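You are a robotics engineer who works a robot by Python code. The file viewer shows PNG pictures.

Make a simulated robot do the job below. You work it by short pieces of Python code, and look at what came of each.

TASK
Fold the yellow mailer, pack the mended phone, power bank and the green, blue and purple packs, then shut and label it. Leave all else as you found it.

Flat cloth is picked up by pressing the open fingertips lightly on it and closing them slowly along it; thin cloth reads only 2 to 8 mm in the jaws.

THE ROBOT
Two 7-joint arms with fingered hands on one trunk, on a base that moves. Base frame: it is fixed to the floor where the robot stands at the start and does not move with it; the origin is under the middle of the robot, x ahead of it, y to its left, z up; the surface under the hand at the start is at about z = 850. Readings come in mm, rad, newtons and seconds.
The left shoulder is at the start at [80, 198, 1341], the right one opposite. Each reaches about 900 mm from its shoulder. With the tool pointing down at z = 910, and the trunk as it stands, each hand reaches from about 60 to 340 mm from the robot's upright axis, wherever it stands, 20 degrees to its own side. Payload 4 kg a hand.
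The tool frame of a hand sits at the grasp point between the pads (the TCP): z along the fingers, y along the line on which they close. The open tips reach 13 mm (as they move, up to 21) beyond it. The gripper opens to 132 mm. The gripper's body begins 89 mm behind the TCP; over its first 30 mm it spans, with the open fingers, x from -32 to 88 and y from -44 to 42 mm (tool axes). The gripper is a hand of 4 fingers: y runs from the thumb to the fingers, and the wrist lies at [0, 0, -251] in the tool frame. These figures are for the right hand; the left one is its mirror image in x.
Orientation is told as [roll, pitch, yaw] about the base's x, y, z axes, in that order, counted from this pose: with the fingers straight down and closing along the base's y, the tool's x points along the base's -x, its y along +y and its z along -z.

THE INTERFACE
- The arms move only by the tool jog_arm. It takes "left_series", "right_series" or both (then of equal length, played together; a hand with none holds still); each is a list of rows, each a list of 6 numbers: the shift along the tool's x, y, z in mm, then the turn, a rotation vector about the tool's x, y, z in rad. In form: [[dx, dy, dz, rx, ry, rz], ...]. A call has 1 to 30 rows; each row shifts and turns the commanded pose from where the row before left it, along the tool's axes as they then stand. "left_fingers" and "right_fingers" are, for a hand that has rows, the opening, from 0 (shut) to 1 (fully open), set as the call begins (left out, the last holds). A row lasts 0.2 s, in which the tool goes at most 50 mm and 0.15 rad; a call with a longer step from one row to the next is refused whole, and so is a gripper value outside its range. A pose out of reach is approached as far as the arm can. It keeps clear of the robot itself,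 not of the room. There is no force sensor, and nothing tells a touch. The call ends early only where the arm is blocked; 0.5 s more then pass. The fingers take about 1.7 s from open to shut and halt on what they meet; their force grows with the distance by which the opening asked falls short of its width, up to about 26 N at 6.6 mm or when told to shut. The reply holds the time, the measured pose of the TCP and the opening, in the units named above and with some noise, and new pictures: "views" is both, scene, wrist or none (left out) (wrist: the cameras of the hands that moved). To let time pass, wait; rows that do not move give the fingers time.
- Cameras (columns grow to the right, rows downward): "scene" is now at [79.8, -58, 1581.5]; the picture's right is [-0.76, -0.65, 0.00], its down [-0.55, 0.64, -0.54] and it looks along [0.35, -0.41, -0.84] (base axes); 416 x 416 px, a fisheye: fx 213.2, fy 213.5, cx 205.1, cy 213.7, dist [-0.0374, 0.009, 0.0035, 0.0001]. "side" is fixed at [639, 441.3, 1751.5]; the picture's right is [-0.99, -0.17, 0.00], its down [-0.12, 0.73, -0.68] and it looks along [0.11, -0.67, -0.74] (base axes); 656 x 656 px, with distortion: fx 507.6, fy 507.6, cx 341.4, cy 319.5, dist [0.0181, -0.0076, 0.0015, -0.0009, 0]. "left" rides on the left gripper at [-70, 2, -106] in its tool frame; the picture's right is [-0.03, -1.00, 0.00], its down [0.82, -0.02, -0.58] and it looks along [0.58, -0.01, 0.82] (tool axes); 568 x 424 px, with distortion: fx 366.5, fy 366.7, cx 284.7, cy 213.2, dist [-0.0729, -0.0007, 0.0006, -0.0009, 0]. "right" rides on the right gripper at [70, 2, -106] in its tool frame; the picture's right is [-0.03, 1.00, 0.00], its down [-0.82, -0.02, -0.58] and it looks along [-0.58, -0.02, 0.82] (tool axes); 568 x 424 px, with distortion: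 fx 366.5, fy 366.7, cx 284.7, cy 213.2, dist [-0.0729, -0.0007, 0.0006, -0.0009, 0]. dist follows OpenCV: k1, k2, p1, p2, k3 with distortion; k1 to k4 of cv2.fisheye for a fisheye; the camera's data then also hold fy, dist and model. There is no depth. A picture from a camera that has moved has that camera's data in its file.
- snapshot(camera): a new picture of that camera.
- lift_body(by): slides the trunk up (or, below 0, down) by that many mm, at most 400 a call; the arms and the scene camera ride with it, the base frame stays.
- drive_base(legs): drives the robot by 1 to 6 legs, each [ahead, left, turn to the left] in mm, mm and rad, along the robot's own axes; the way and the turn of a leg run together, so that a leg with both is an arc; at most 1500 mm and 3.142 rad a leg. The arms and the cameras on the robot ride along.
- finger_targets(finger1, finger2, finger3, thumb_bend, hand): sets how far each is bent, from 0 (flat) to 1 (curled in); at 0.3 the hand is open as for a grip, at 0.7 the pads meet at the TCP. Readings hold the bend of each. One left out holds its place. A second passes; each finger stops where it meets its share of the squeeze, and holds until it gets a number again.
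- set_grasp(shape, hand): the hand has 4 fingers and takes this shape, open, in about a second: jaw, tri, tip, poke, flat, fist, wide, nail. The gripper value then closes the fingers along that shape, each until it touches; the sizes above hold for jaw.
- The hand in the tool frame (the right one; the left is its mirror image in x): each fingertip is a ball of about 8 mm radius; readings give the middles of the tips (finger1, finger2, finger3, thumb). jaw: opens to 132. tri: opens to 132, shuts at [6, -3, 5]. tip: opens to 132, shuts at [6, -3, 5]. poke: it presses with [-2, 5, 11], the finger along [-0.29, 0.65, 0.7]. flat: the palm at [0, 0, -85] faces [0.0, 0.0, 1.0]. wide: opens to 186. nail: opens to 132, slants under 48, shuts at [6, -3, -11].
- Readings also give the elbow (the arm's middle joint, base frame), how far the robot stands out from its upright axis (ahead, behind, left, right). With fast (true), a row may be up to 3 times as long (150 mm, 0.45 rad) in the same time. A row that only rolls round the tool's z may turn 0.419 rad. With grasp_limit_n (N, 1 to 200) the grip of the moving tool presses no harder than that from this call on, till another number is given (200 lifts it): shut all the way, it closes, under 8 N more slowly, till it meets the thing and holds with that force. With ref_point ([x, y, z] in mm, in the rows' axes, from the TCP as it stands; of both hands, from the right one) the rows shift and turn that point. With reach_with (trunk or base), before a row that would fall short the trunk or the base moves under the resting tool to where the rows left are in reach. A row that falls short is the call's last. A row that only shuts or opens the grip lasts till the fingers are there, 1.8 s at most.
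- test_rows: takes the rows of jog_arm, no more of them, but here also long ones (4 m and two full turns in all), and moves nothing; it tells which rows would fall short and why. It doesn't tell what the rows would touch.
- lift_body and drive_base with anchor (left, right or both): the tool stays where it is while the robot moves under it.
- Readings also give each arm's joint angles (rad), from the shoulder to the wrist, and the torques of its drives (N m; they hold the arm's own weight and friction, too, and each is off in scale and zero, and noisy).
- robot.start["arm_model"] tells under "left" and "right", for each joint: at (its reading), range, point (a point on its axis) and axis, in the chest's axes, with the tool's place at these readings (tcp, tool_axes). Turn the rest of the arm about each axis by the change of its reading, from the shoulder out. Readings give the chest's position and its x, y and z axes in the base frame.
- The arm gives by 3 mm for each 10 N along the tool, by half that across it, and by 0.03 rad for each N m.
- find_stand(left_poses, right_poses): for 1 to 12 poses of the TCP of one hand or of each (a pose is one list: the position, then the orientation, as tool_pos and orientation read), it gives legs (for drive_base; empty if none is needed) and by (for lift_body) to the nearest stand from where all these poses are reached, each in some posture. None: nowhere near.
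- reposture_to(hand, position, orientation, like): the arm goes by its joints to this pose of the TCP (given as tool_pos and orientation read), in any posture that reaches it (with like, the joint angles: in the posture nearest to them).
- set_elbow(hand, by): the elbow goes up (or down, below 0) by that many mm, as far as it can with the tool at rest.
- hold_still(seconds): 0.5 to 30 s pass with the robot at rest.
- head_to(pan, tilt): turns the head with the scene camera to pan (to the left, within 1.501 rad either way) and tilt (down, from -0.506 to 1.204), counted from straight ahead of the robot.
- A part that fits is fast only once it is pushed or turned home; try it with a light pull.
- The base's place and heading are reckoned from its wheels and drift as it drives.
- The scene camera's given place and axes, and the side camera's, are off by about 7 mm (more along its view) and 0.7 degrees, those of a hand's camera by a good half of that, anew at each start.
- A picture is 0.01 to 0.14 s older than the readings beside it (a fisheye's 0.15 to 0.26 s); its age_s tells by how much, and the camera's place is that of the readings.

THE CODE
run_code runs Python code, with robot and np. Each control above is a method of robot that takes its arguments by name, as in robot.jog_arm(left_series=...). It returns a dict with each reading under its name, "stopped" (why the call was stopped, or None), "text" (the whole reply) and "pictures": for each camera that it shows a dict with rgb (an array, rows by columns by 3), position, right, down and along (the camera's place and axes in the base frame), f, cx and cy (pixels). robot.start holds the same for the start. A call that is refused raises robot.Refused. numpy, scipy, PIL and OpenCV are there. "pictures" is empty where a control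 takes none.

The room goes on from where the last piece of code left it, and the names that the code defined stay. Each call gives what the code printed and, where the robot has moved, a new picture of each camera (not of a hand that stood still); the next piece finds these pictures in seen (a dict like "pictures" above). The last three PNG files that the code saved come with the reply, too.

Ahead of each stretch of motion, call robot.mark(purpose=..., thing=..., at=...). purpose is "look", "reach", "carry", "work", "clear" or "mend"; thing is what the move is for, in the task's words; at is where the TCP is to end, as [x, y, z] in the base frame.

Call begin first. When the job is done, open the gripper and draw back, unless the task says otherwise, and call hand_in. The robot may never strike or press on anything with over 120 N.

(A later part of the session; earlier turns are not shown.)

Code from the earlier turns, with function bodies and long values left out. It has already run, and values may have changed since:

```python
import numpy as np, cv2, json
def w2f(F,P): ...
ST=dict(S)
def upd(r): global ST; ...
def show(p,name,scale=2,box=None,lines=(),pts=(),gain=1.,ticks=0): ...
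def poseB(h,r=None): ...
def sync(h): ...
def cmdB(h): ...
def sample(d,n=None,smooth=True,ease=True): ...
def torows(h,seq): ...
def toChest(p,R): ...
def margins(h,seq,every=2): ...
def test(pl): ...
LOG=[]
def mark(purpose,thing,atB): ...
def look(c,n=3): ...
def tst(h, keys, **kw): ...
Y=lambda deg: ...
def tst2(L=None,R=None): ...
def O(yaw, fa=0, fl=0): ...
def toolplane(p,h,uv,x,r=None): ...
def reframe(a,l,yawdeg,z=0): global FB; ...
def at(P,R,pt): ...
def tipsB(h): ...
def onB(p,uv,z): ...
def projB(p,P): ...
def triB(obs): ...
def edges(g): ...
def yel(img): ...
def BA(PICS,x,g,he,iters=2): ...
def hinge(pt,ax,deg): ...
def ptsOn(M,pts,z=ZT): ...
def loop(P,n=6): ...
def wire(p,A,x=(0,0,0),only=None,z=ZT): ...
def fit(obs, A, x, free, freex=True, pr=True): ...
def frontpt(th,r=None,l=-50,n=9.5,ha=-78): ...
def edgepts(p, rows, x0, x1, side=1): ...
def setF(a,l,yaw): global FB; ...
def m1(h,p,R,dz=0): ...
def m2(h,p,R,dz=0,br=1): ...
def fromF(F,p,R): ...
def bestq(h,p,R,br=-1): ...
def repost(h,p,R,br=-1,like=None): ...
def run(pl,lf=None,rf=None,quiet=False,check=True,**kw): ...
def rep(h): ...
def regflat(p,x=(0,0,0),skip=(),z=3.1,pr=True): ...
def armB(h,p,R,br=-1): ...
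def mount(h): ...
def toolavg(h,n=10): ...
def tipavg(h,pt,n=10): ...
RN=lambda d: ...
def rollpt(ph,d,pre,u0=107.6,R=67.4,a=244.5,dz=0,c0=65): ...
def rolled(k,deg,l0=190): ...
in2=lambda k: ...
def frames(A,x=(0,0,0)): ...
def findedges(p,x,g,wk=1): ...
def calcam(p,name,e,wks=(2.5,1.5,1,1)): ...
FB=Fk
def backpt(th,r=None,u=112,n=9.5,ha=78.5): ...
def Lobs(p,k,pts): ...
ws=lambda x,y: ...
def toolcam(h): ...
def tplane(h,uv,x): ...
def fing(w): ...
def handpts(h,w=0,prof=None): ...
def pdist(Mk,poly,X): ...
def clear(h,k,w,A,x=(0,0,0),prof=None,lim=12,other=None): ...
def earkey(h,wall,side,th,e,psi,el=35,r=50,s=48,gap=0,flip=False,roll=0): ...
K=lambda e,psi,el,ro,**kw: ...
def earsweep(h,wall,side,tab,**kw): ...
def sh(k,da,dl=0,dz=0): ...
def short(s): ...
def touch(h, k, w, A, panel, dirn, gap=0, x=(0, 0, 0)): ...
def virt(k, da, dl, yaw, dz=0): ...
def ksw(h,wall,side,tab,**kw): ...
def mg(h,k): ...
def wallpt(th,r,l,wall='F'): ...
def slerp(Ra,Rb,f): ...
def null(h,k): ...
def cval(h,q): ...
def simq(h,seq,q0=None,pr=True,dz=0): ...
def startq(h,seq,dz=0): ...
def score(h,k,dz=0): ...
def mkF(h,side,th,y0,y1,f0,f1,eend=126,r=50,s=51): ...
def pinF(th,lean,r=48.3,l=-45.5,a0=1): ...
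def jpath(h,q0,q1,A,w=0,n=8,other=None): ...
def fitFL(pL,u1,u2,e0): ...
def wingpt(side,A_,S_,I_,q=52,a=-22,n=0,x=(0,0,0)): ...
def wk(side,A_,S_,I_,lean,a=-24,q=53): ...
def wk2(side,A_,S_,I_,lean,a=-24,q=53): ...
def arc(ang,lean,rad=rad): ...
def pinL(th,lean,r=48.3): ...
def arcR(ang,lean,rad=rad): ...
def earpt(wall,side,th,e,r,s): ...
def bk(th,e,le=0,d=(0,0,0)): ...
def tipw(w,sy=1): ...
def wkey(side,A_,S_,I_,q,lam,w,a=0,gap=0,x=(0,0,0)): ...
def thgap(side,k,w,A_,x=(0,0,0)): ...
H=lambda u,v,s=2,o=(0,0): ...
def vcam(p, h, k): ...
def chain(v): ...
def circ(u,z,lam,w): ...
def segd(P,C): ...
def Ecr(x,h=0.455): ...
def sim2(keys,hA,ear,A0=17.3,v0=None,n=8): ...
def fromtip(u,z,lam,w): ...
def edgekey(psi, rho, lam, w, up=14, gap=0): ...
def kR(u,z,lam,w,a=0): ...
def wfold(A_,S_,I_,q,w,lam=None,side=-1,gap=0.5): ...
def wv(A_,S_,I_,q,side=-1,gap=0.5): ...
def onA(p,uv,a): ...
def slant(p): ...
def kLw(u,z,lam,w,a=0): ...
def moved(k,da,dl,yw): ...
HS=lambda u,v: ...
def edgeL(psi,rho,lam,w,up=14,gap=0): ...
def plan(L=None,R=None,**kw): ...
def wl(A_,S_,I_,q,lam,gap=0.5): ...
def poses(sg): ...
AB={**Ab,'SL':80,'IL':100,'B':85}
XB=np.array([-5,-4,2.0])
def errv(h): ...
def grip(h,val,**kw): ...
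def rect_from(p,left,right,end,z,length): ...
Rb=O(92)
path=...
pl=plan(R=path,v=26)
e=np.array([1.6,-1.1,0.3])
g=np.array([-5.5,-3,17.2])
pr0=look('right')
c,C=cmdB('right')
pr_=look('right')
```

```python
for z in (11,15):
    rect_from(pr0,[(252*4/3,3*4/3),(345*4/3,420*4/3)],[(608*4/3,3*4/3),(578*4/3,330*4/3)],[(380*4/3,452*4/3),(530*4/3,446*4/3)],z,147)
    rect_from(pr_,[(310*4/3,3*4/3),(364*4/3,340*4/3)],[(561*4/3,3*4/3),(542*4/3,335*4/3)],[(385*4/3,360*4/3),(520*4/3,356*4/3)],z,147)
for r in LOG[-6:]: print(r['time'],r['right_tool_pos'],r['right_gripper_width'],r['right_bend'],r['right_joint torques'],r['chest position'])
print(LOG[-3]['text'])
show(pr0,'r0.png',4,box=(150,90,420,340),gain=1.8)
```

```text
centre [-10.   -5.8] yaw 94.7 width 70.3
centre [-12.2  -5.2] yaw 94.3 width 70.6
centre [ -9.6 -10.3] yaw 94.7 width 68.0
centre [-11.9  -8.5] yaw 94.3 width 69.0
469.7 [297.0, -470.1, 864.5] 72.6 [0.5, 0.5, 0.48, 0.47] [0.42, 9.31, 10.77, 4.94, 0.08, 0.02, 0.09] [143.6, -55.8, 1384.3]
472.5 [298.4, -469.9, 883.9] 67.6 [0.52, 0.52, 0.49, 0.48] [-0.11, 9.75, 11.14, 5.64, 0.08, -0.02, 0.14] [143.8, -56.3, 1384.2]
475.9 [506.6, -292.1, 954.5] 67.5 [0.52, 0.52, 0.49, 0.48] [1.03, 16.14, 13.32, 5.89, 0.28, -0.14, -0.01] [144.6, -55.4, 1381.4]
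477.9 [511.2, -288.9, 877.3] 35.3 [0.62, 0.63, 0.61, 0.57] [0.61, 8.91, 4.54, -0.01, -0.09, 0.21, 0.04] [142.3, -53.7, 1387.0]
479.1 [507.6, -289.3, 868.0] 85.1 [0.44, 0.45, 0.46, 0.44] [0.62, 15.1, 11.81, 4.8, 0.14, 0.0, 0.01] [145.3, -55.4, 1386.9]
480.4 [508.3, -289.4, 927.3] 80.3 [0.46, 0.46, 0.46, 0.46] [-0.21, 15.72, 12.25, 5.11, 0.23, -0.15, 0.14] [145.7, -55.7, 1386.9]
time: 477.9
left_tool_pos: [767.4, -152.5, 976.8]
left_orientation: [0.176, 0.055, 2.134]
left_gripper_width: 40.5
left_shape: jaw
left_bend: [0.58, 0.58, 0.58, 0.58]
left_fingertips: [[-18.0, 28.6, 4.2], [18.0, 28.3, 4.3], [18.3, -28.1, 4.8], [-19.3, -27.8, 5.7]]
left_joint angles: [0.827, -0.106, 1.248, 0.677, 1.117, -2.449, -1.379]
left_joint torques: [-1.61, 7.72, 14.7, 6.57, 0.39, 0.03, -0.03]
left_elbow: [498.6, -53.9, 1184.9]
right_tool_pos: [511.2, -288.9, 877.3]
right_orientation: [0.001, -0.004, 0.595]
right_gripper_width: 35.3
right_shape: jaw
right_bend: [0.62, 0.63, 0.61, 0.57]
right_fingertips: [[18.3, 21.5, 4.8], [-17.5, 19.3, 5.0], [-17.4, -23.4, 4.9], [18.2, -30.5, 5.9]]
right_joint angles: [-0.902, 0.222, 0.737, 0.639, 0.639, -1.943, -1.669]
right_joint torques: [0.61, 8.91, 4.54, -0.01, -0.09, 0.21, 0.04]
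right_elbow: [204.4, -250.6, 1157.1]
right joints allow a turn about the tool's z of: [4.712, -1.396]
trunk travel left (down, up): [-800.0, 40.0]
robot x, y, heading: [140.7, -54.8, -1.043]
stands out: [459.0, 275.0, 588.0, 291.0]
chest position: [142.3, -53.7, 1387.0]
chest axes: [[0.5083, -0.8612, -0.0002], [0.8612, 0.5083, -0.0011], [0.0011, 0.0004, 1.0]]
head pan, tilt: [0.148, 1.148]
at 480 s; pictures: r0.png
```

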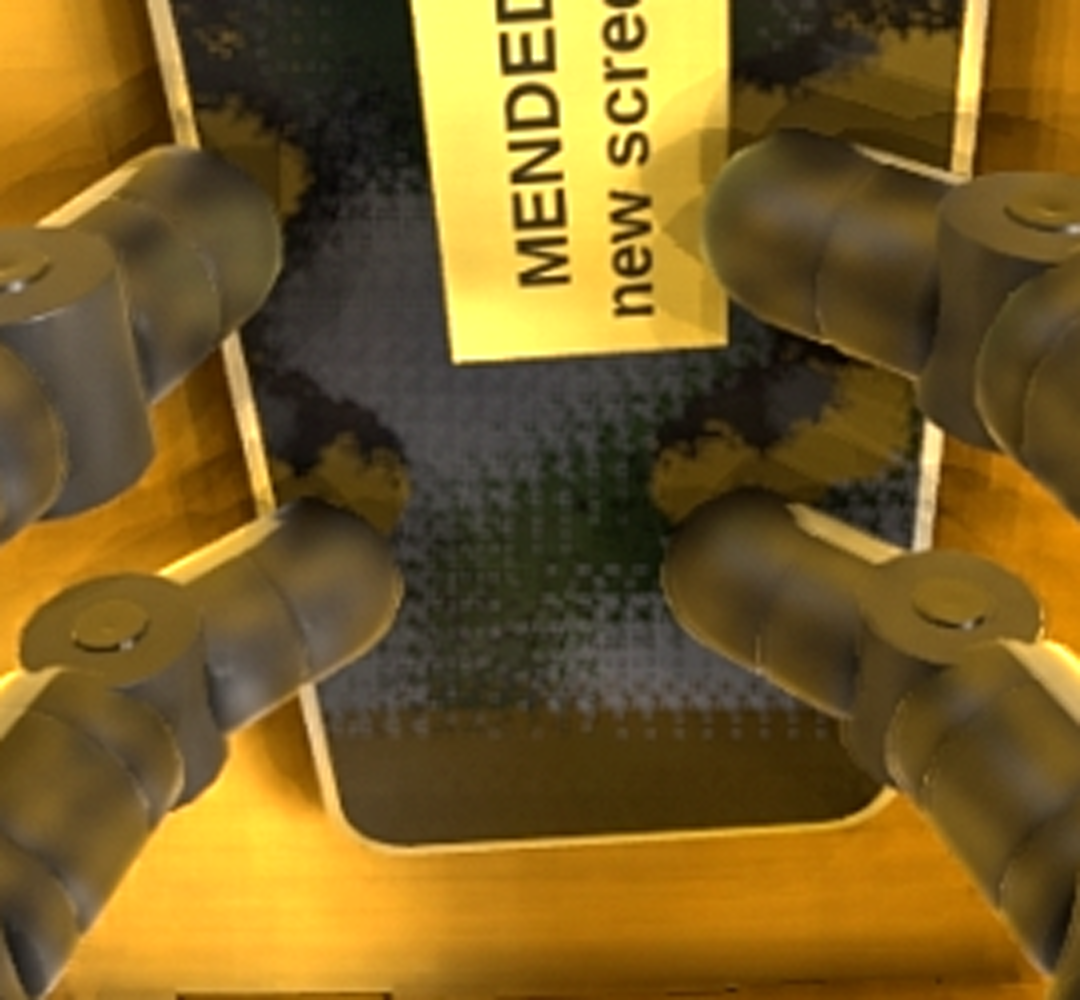

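```python
path=[(np.array([-7,-12,108.]),O(90)),(np.array([-8,-120,116.]),O(80)),(np.array([10,-250,112.]),O(55)),(np.array([140,-375,95.]),O(20)),(np.array([228,-411,62.]),O(5.3))]
pl=plan(R=path,v=42);print(len(pl['right']))
for k in pl['right']:
    s=clear('right',k,80,AB,XB,lim=14)
    if s: print(k[0].round(0),s)
simq('right',pl['right'])
mark('reach','power bank',[235,-411,15])
run(pl)
pr_=look('right');show(pr_,'r.png',2,gain=1.2,ticks=50)
```

```text
16
right margin 0.62 0.59 0.46 0.35 0.30 0.25 0.24 0.24 0.24 0.28 0.34 0.43 0.53 0.52 0.42 0.38 
   body 194 196 199 197 192 183 174 165 159 159 166 179 195 217 242 252 
   end [ 0.02  0.49  0.66  0.41  0.61 -1.89 -1.1 ]
right at [ 229.8 -414.4   61.9] err [ 1.8 -3.4 -0.1] rot [ 0.    -0.001  0.001] w 80.3 q [ 0.02  0.48  0.69  0.38  0.6  -1.88 -1.11] chest 1386.7
at 485 s; pictures: scene, right, side, r.png
```

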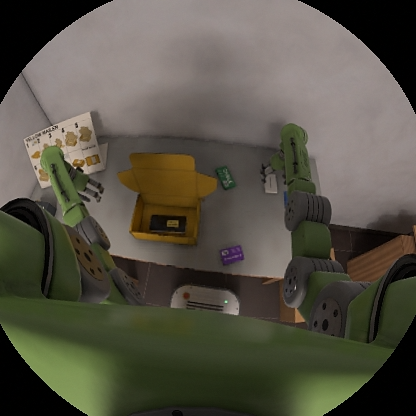

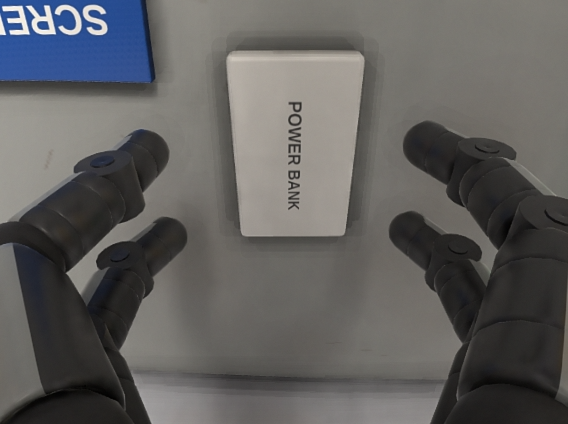

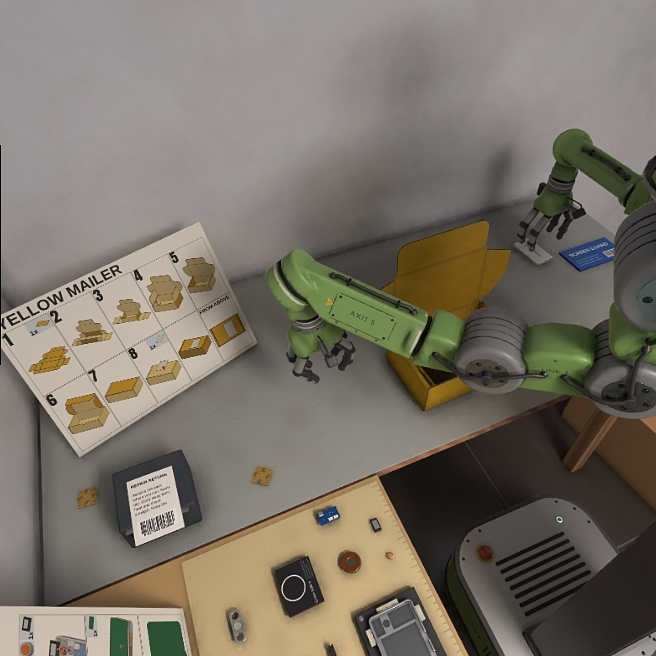

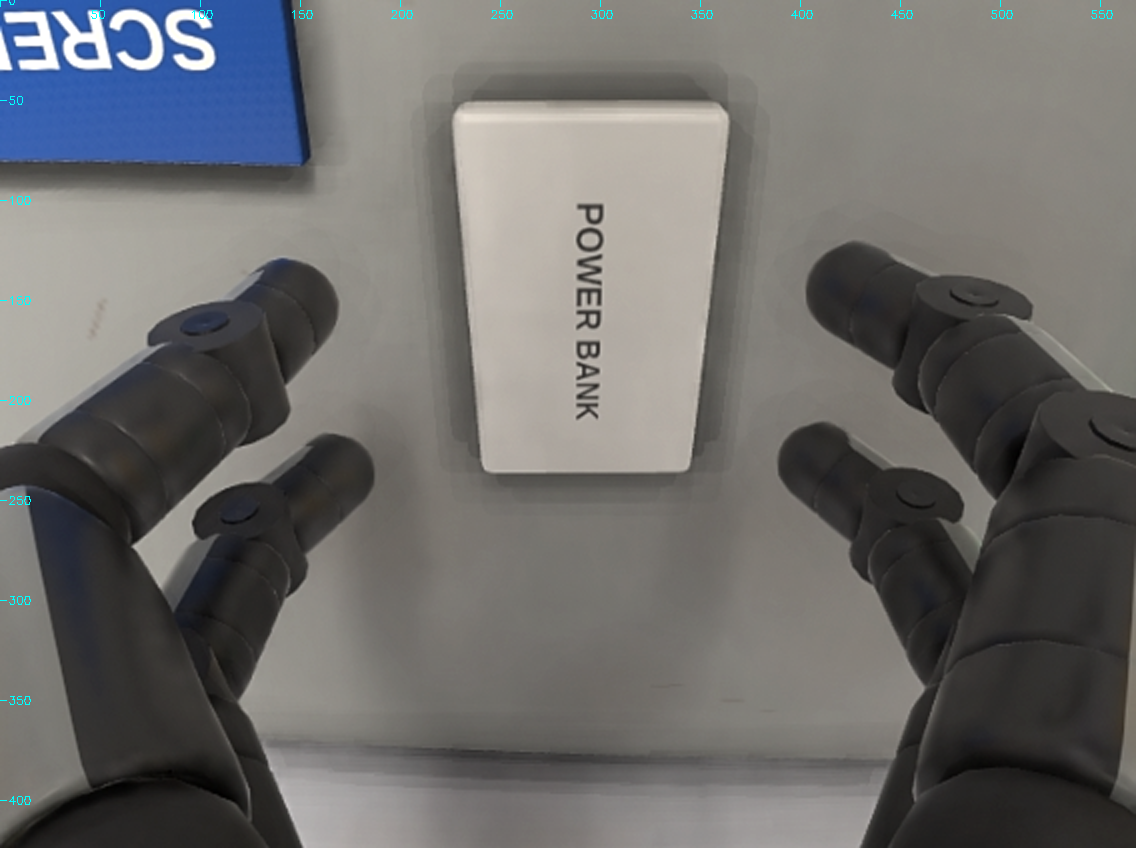

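```python
show(pr_,'r.png',8,box=(120,30,260,100),gain=1.2,ticks=10)
for h_ in (10,12,14,16):
    print(h_,'top',onB(pr_,H(590,119),h_).round(1),'foot',onB(pr_,H(590,100),1.0).round(1))
for h_ in (8,10,12):
    print(h_,'blue top',onB(pr_,H(301,162),h_).round(1),'foot',onB(pr_,H(310,157),0).round(1),'edge',onB(pr_,H(5,162),h_).round(1))
# side camera, both seen together
ps=look('side',5);show(ps,'s.png',12,box=(545,225,630,285),gain=1.4,ticks=10)
```

```text
10 top [[ 191.2 -413.9   10. ]] foot [[ 189.2 -413.8    1. ]]
12 top [[ 190.8 -413.9   12. ]] foot [[ 189.2 -413.8    1. ]]
14 top [[ 190.3 -414.    14. ]] foot [[ 189.2 -413.8    1. ]]
16 top [[ 189.9 -414.1   16. ]] foot [[ 189.2 -413.8    1. ]]
8 blue top [[ 204.3 -476.1    8. ]] foot [[ 205.4 -476.6    0. ]] edge [[ 206.5 -544.6    8. ]]
10 blue top [[ 203.7 -475.4   10. ]] foot [[ 205.4 -476.6    0. ]] edge [[ 205.9 -543.1   10. ]]
12 blue top [[ 203.1 -474.8   12. ]] foot [[ 205.4 -476.6    0. ]] edge [[ 205.2 -541.6   12. ]]
at 485 s; pictures: r.png, s.png
```

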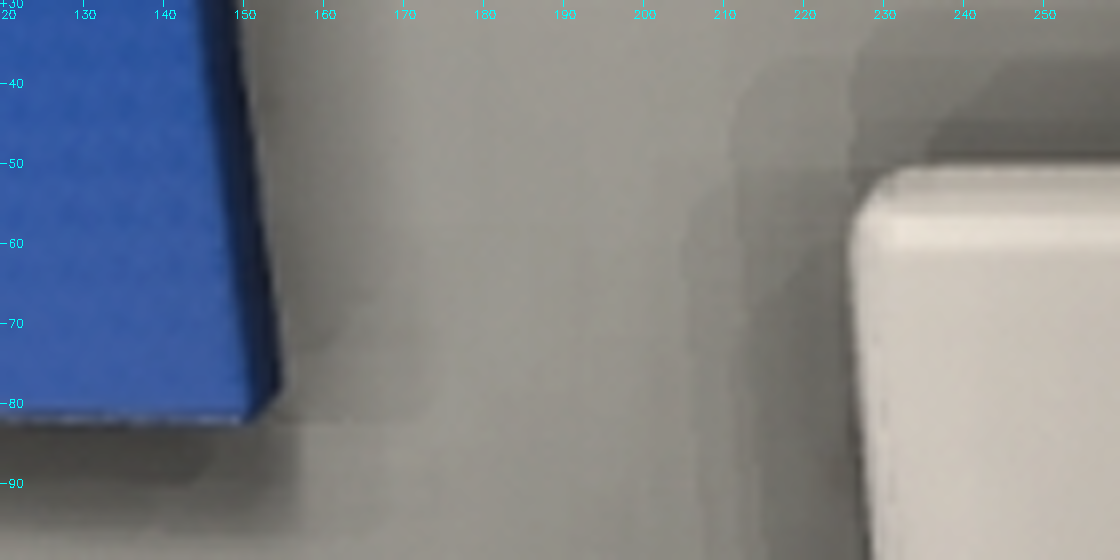

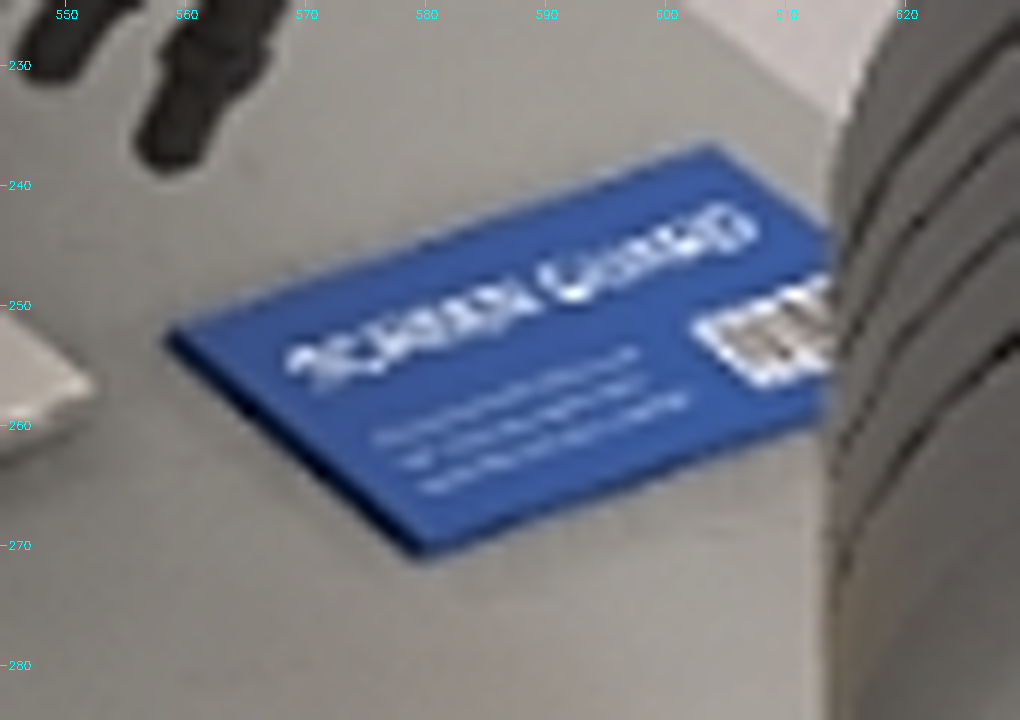

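```python
for h_ in (6,7,8,9): print(h_,onB(pr_,(150.3,82.3),h_).round(1),onB(pr_,(154.7,78.0),0).round(1))
print('far end',onB(pr_,H(590,473),13).round(1))
c2,yw=rect_from(pr_,[(453,130),(481,455)],[(729,130),(694,455)],[(520,473),(660,473)],12.5,94)
Rg=O(yw);g=np.r_[c2,14.9];e=np.array([1.8,-2.6,0.2])
mark('reach','power bank',g)
run(plan(R=[(g-e+[0,0,18],Rg,18),(g-e,Rg,7)],v=18),rf=73/132,grasp_limit_n=200)
print(tipsB('right').round(1),ST['right_joint torques'])
pr_=look('right');show(pr_,'r.png',1.5,gain=1.2)
```

```text
6 [[ 205.6 -476.9    6. ]] [[ 205.3 -476.6    0. ]]
7 [[ 205.3 -476.5    7. ]] [[ 205.3 -476.6    0. ]]
8 [[ 205.  -476.2    8. ]] [[ 205.3 -476.6    0. ]]
9 [[ 204.7 -475.8    9. ]] [[ 205.3 -476.6    0. ]]
far end [[ 283.  -406.3   13. ]]
centre [ 236.6 -410.4] yaw 4.1 width 57.5
right at [ 235.9 -408.2   15.1] err [ 1.1 -0.4  0.4] rot [-0.     0.002  0.002] w 72.0 q [ 0.01  0.64  0.44  0.33  0.51 -1.68 -1.18] chest 1386.8
[[ 215.  -365.6    9.7]
 [ 250.8 -362.8   10. ]
 [ 256.8 -450.4    9.8]
 [ 221.3 -453.8   10. ]] [0.84, 18.44, 11.07, 4.63, 0.09, 0.03, 0.05]
at 486 s; pictures: scene, right, side, r.png
```

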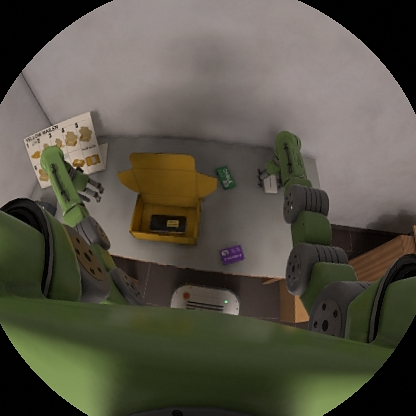

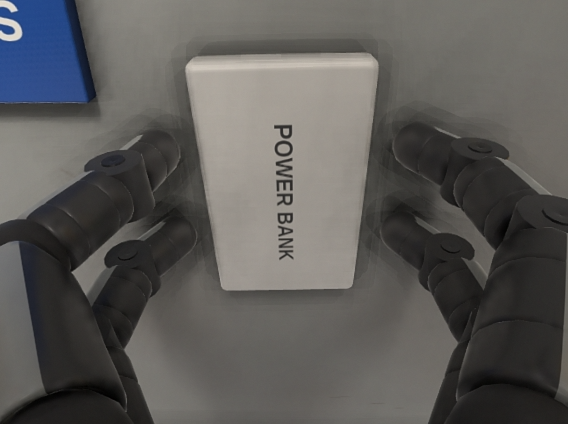

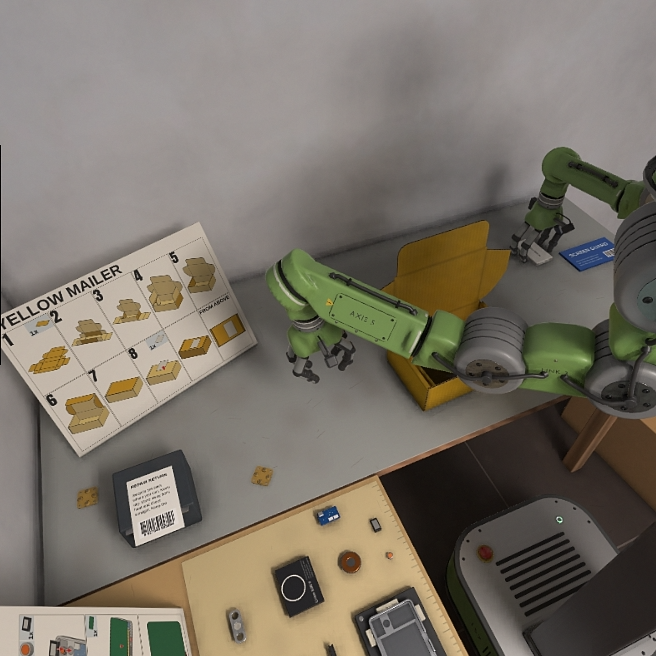

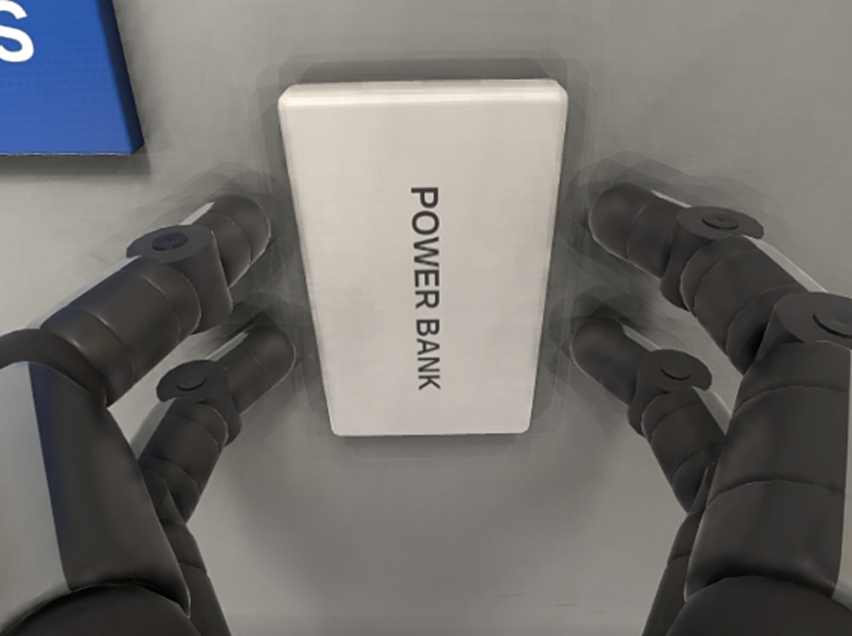

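```python
pb=look('right',5)
show(pb,'r.png',10,box=(175,40,235,100),gain=1.0,ticks=10)
s=4/3
for z in (8,10,12,14,16):
    print(z,end=' ');rect_from(pb,[(278.5*s,105*s),(329*s,420*s)],[(568*s,105*s),(529.5*s,420*s)],[(370*s,436*s),(490*s,434*s)],z,94)
print(w2f(FB,pb['position']))
```

```text
8 centre [ 240.6 -408.8] yaw 3.7 width 58.6
10 centre [ 238.4 -409. ] yaw 3.7 width 57.5
12 centre [ 236.3 -409.1] yaw 3.7 width 56.5
14 centre [ 234.1 -409.2] yaw 3.7 width 55.5
16 centre [ 232.  -409.3] yaw 3.7 width 54.4
[ 164.96699115 -412.80428997  122.00791415]
at 486 s; pictures: r.png
```

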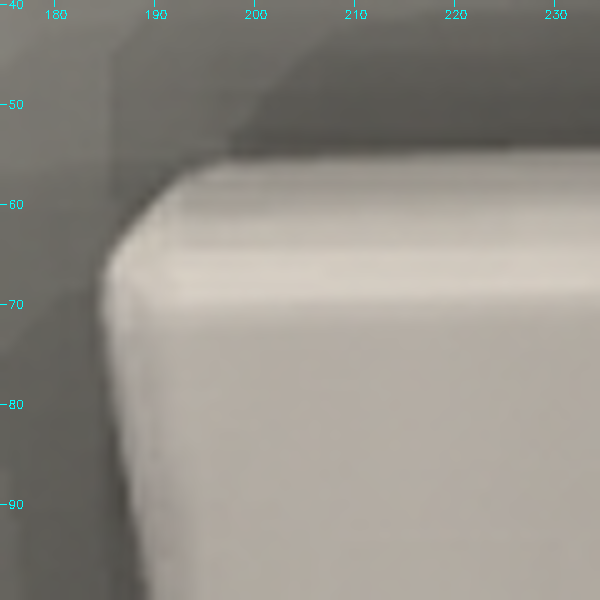

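```python
g=np.array([236.5,-409.3,13.2]);Rg=O(93.8)
c,C=cmdB('right')
path=[(c+[0,0,20],O(10)),(c+[0,0,30],O(50)),(g+[-1,2,20],Rg)]
simq('right',path+[(g,Rg)]);simq('right',[(c+[0,0,20],O(-10)),(c+[0,0,30],O(-50)),(g+[-1,2,20],O(-86.2)),(g,O(-86.2))])
for y in (92,-88): simq('right',[(np.array([-5,35,28.]),O(y)),(np.array([-5,35,112.]),O(y)),(np.array([-5,-230,112.]),O(y))])
```

```text
right margin 0.33 0.40 0.33 0.28 
   body 261 260 263 269 
   end [ 0.01  0.66  0.32  0.46  0.53 -1.73 -2.72]
right margin 0.27 0.18 0.11 0.12 
   body 261 260 264 269 
   end [ 0.01  0.67  0.5   0.16  0.47 -1.58  0.36]
right margin 0.50 0.49 0.38 
   body 185 187 175 
   end [-0.48 -0.53  1.28  1.17  0.96 -2.48 -1.75]
right margin 0.03 0.02 0.02 
   body 185 187 169 
   end [-0.48 -0.7   1.64  0.83  0.78 -2.21  1.2 ]
at 486 s; pictures: none, as the robot has not moved
```

```python
mark('reach','power bank',g)
run(plan(R=path,v=20,w=0.14),rf=108/132)
e=errv('right');print(e)
pr_=look('right');show(pr_,'r0.png',2,gain=1.2)
```

```text
right at [ 238.4 -408.    33.3] err [ 2.9 -0.7  0.1] rot [-0.001 -0.003 -0.   ] w 107.1 q [ 0.01  0.61  0.4   0.5   0.57 -1.82 -2.67] chest 1386.8
[ 2.88508756 -0.68758826  0.1       ]
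at 489 s; pictures: scene, right, side, r0.png
```

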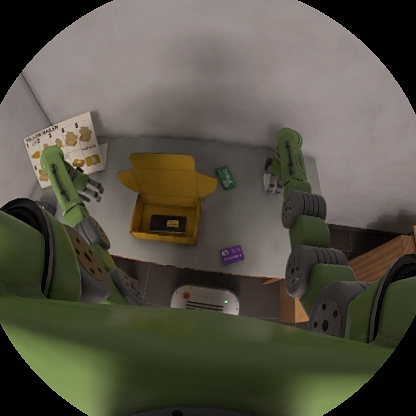

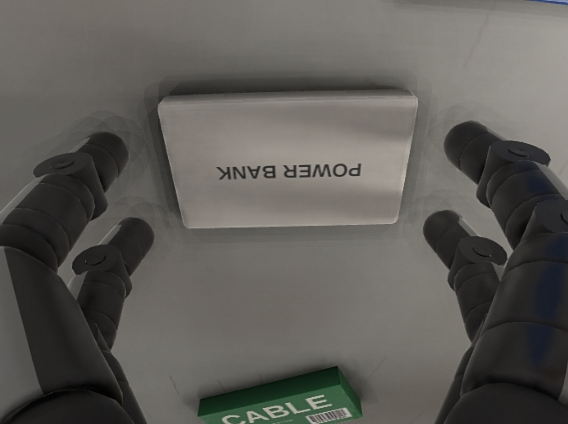

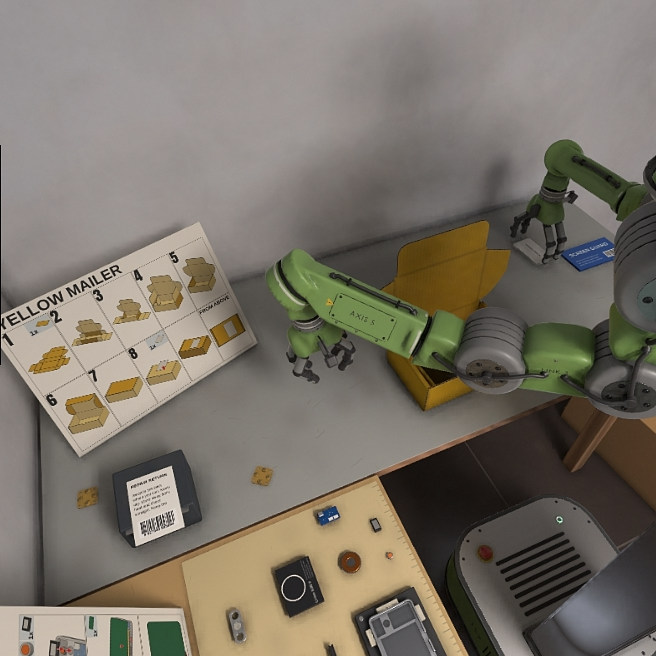

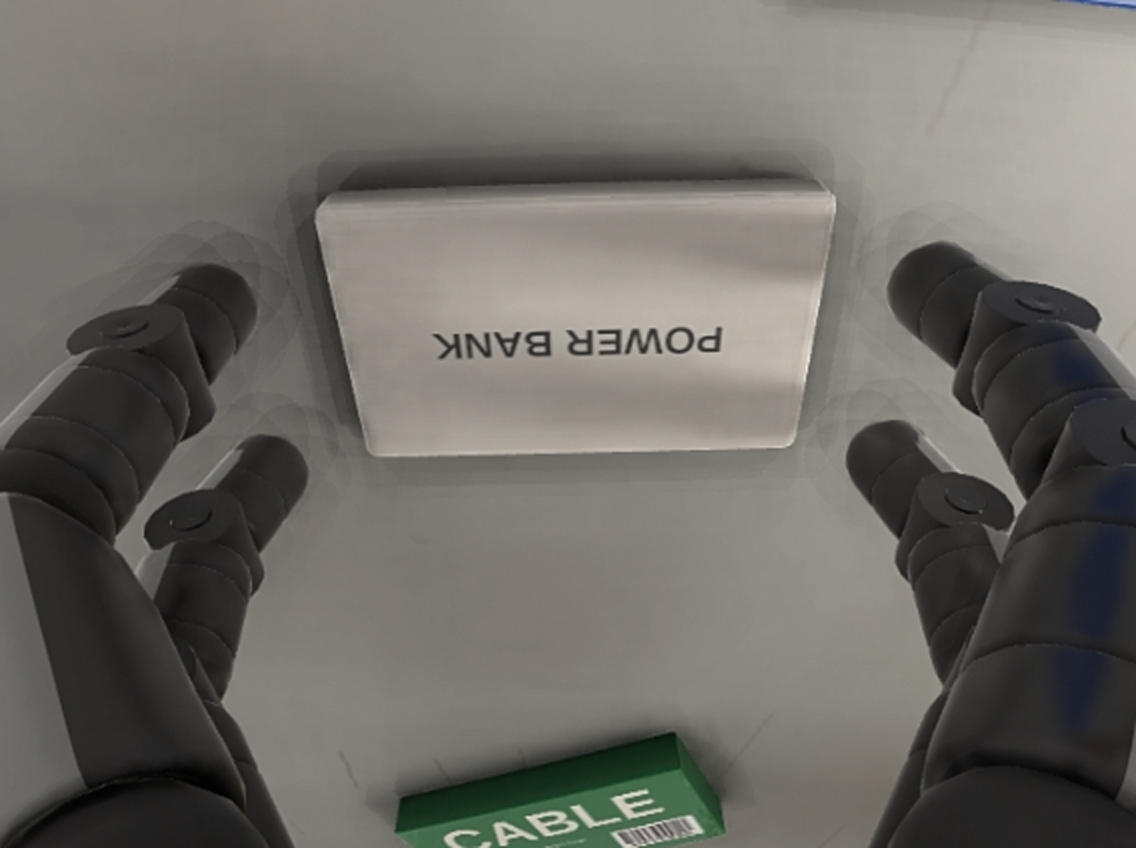

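```python
print(triB([(pb,(193.5,71.5)),(pr_,(410,104))]))
print(triB([(pb,(412/1.5,186/1.5)),(pr_,H(721,352))]))
c2,yw=rect_from(pr_,[(316,225),(366,440)],[(835,210),(795,435)],[(450,456),(700,450)],9.6,57.5)
print('green',[onB(pr_,H(*u),z).round(1).tolist() for u,z in [((399,798),0),((676,733),0),((395,830),20),((682,765),20),((724,834),20),((719,795),0)]])
g=np.r_[c2,12.8]
mark('reach','power bank',g)
run(plan(R=[(g-e,Rg)],v=7),rf=103/132)
print(tipsB('right').round(1),ST['right_joint torques'])
grip('right',0,grasp_limit_n=8)
r=upd(robot.hold_still(seconds=0.5));print(ST['right_gripper_width'],ST['right_fingertips'],ST['right_joint torques']);rep('right')
pr0=look('right');show(pr0,'r.png',2,gain=1.2)
```

```text
(array([ 192.8, -438.2,   12.3]), [array([-1.7, -1.5]), array([-1.4,  1.2])])
(array([ 206.8, -412.7,   18.3]), [array([2.5, 2.5]), array([ 1.9, -2. ])])
centre [ 234.5 -408.6] yaw 94.1 width 95.5
green [[[292.4, -205.4, 0.0]], [[193.5, -254.2, 0.0]], [[288.6, -222.0, 20.0]], [[195.8, -268.8, 20.0]], [[174.8, -223.6, 20.0]], [[171.6, -212.6, 0.0]]]
right at [ 234.1 -409.2   13.7] err [ 2.5 -1.2  1. ] rot [-0.003 -0.    -0.002] w 102.8 q [ 0.01  0.63  0.34  0.48  0.54 -1.75 -2.7 ] chest 1386.5
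[[ 175.9 -430.9    8.3]
 [ 172.7 -395.5    8.5]
 [ 292.9 -386.7    7.9]
 [ 294.5 -423.1    9.2]] [0.94, 17.61, 10.48, 3.98, 0.07, -0.1, 0.04]
right w 91.6 [[17.8, 54.1, 5.4], [-17.9, 53.4, 5.0], [-18.5, -53.7, 4.8], [18.2, -53.5, 6.1]] t 491.7
90.7 [[17.8, 54.1, 5.4], [-17.9, 53.4, 5.0], [-18.5, -53.7, 4.8], [18.2, -53.5, 6.1]] [0.81, 17.46, 10.81, 4.18, 0.23, 0.29, 0.15]
right at [ 233.  -410.2   12.9] err [ 1.3 -2.3  0.2] rot [-0.003 -0.    -0.002] w 90.7 q [ 0.01  0.63  0.35  0.49  0.54 -1.75 -2.7 ] chest 1386.5
at 492 s; pictures: scene, right, side, r.png
```

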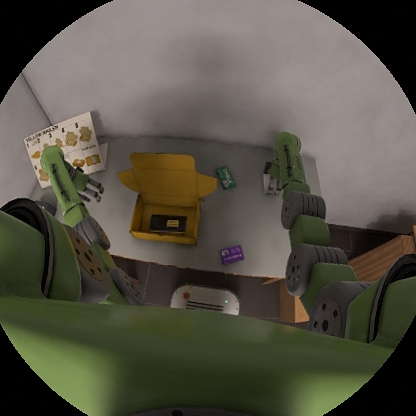

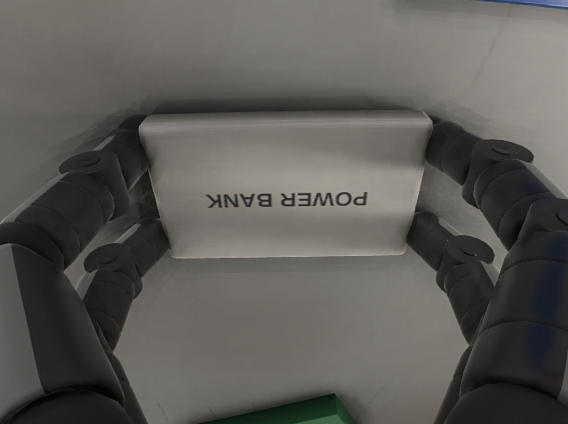

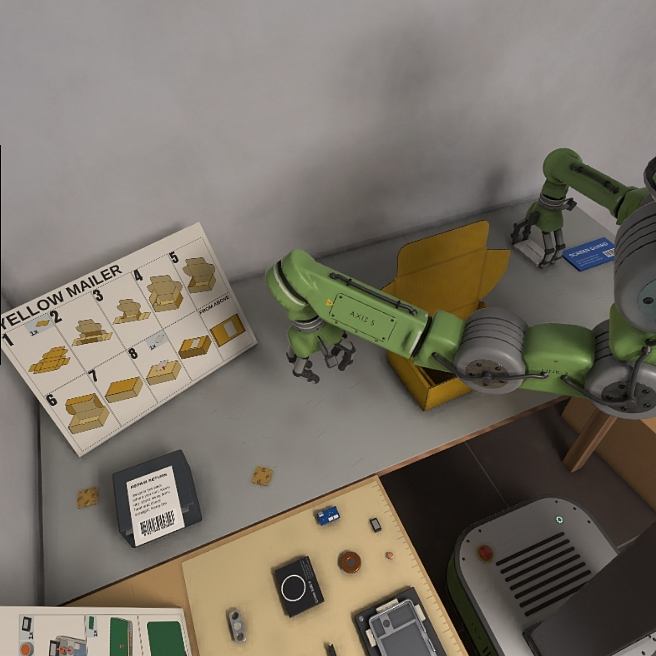

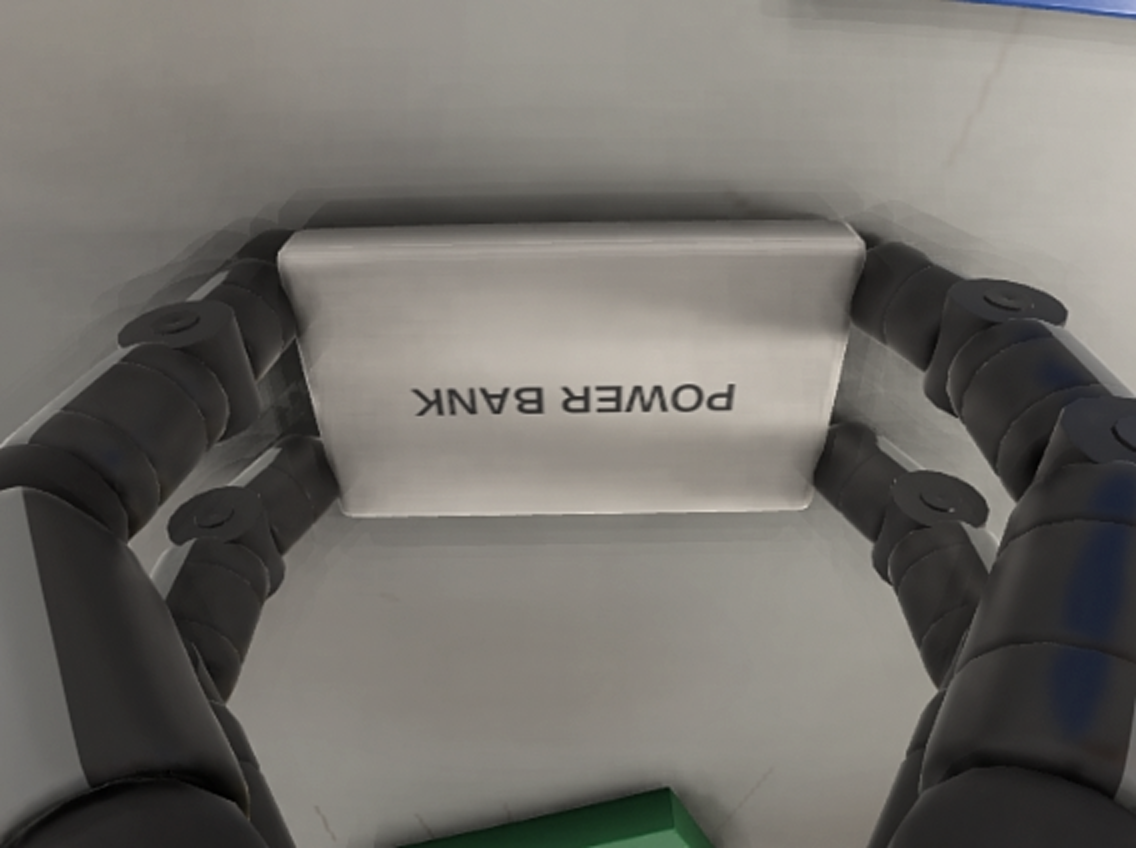

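```python
c,C=cmdB('right');Rb=O(92)
path=[(c+[0,0,22],C,14),(np.array([120,-370,62.]),O(93)),(np.array([5,-270,102.]),Rb),(np.array([-9,-150,116.]),Rb),(np.array([-8,0,115.]),Rb),(np.array([-7,35,102.]),Rb)]
pl=plan(R=path,v=36);print(len(pl['right']))
for k in pl['right']:
    s=clear('right',k,92,AB,XB,lim=12)
    if s: print(k[0].round(0),s)
simq('right',pl['right'])
mark('carry','power bank',[-5,34,24])
run(pl)
print(ST['right_gripper_width'],ST['right_fingertips'])
pr_=look('right');show(pr_,'r.png',2,gain=1.3,lines=wire(pr_,AB,XB,only=['base','SL','F','B'],z=3))
```

```text
20
[ 232. -408.   18.] table:f1.0 4.6
right margin 0.30 0.33 0.37 0.46 0.56 0.64 0.57 0.51 0.43 0.37 0.32 0.30 0.30 0.33 0.38 0.44 0.53 0.60 0.53 0.52 
   body 263 261 254 232 206 187 173 163 159 161 168 177 186 193 197 199 197 194 189 187 
   end [-0.95  0.32  0.85  0.55  0.73 -2.13 -1.52]
right at [ -8.8  32.7 101.6] err [-1.8 -2.3 -0.4] rot [-0.     0.003  0.001] w 90.7 q [-0.95  0.3   0.85  0.57  0.74 -2.14 -1.51] chest 1385.9
90.7 [[17.9, 53.3, 4.8], [-18.0, 52.3, 4.8], [-18.5, -53.7, 4.8], [18.2, -53.5, 6.1]]
at 497 s; pictures: scene, right, side, r.png
```

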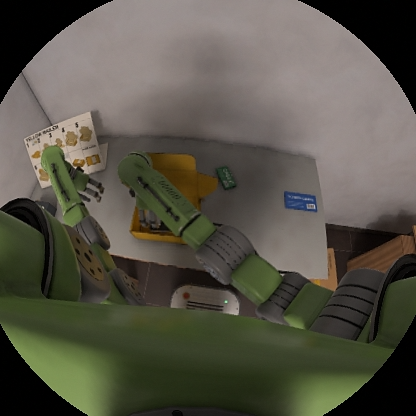

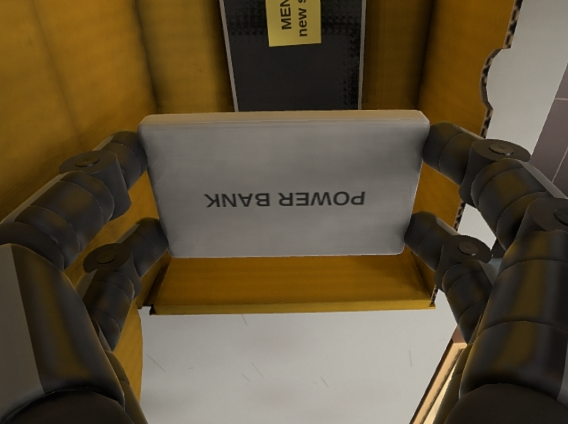

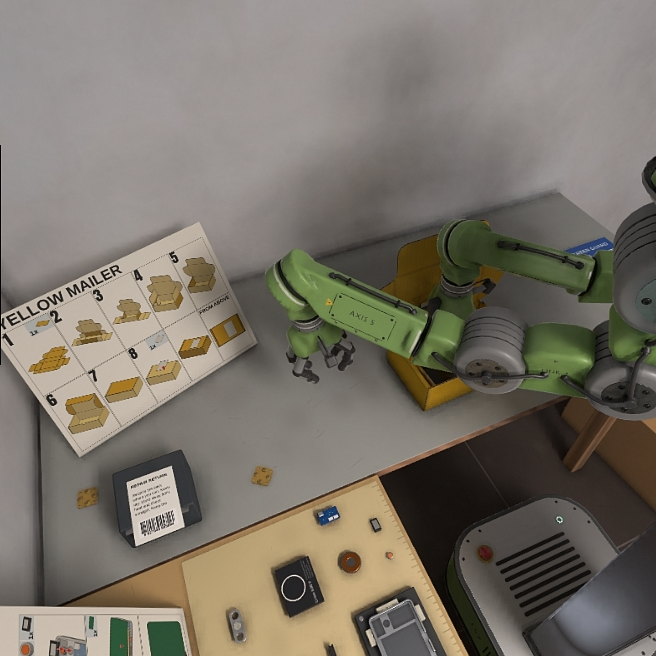

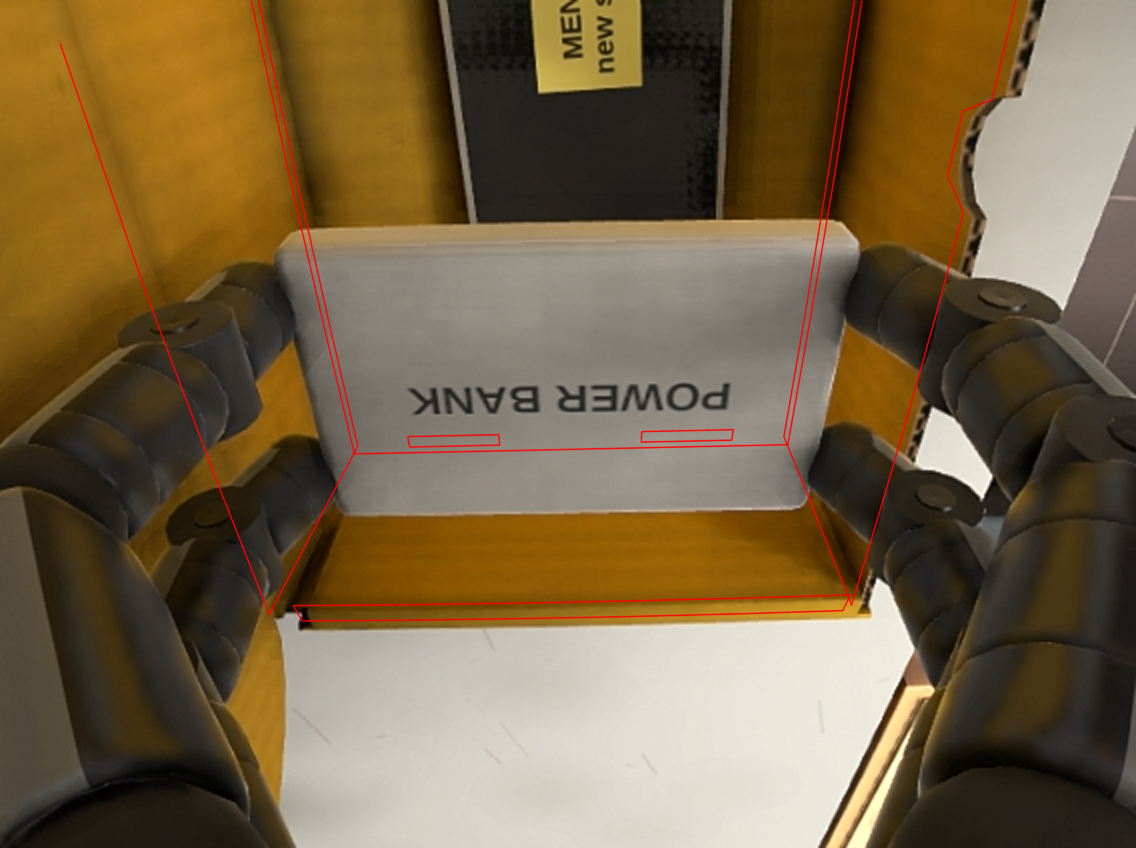

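```python
g=np.array([-7.2,37.5,23.6])
mark('carry','power bank',g)
run(plan(R=[(g+[0,0,10],Rb,20),(g,Rb,5)],v=20))
print(ST['right_joint torques'],ST['right_gripper_width'])
pr0=look('right');show(pr0,'r0.png',1.5,gain=1.4)
```

```text
right at [-5.  36.4 25.4] err [ 2.2 -1.1  1.8] rot [ 0.003 -0.002  0.   ] w 90.6 q [-0.95  0.39  0.61  0.55  0.6  -1.87 -1.66] chest 1387.0
[0.09, 15.51, 9.84, 3.61, 0.18, 0.09, -0.02] 90.6
at 499 s; pictures: scene, right, side, r0.png
```

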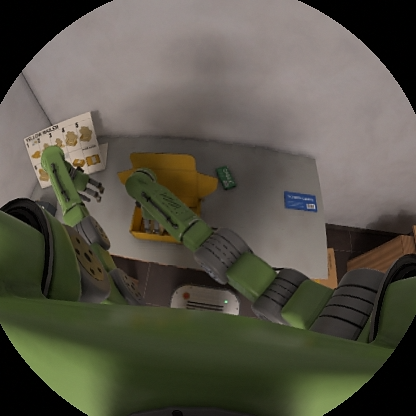

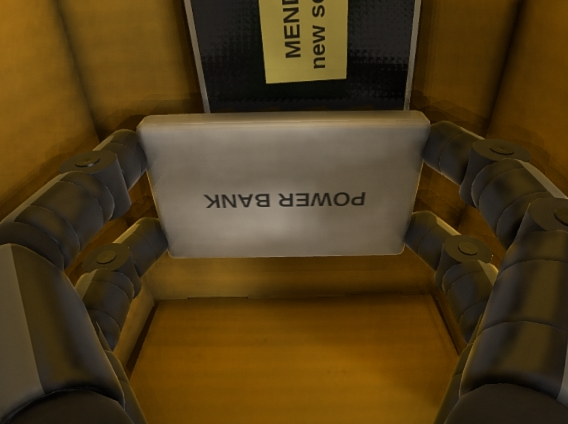

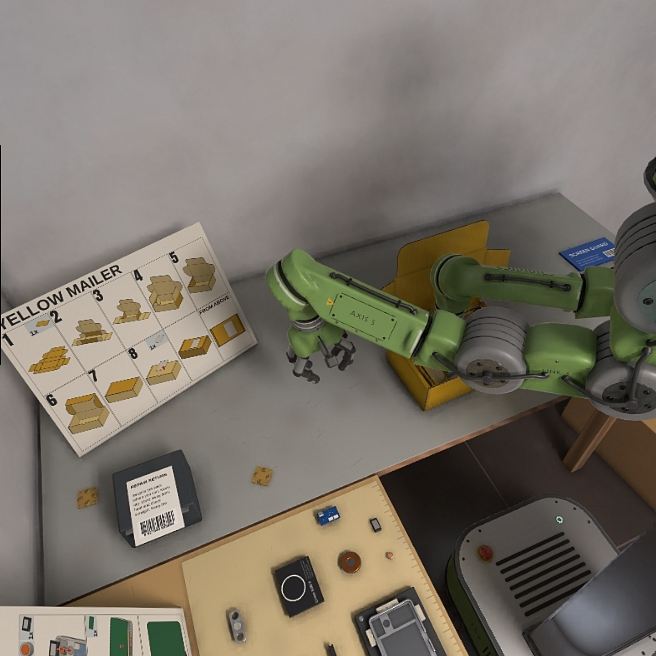

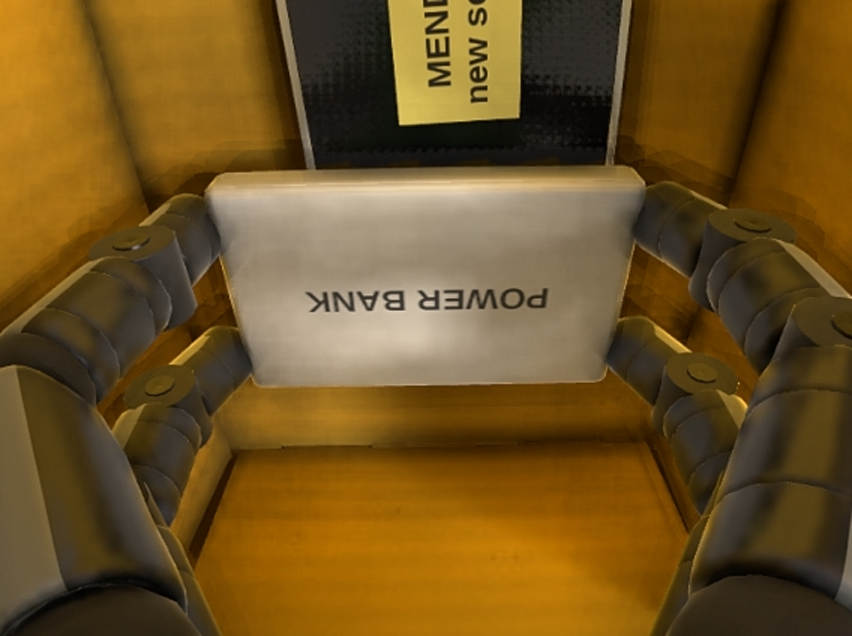

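```python
mark('clear','power bank',[-7,30,110])
grip('right',101/132,grasp_limit_n=200)
c,C=cmdB('right')
run(plan(R=[(c+[-1,0,30],C,16),(c+[-1,-3,78],C)],v=30),quiet=True)
pr0=look('right');show(pr0,'r0.png',1.5,gain=1.4)
path=[(np.array([-9,-20,115.]),O(88)),(np.array([-10,-140,116.]),O(75)),(np.array([15,-265,108.]),O(55)),(np.array([135,-290,88.]),O(36)),(np.array([226,-211,58.]),O(26.3))]
pl=plan(R=path,v=42);print(len(pl['right']))
for k in pl['right']:
    s=clear('right',k,70,AB,XB,lim=20)
    if s: print(k[0].round(0),s)
simq('right',pl['right'])
mark('reach','green pack',[232,-209,15])
run(pl,rf=64/132)
pr_=look('right');show(pr_,'r.png',2,gain=1.5,ticks=50)
```

```text
right w 99.2 [[18.4, 58.1, 4.5], [-18.2, 58.8, 5.1], [-17.6, -59.7, 5.2], [17.8, -60.6, 6.4]] t 500.0
15
right margin 0.56 0.59 0.48 0.39 0.31 0.27 0.26 0.26 0.29 0.40 0.53 0.57 0.45 0.34 0.29 
   body 190 195 198 198 194 185 173 164 165 176 193 208 224 236 241 
   end [-0.33  0.7   0.46  0.32  0.56 -1.78 -1.17]
right at [ 225.9 -211.3   58.5] err [-0.1 -0.3  0.5] rot [-0.004  0.003  0.   ] w 63.8 q [-0.34  0.68  0.5   0.3   0.56 -1.79 -1.17] chest 1386.4
at 505 s; pictures: scene, right, side, r0.png, r.png
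```

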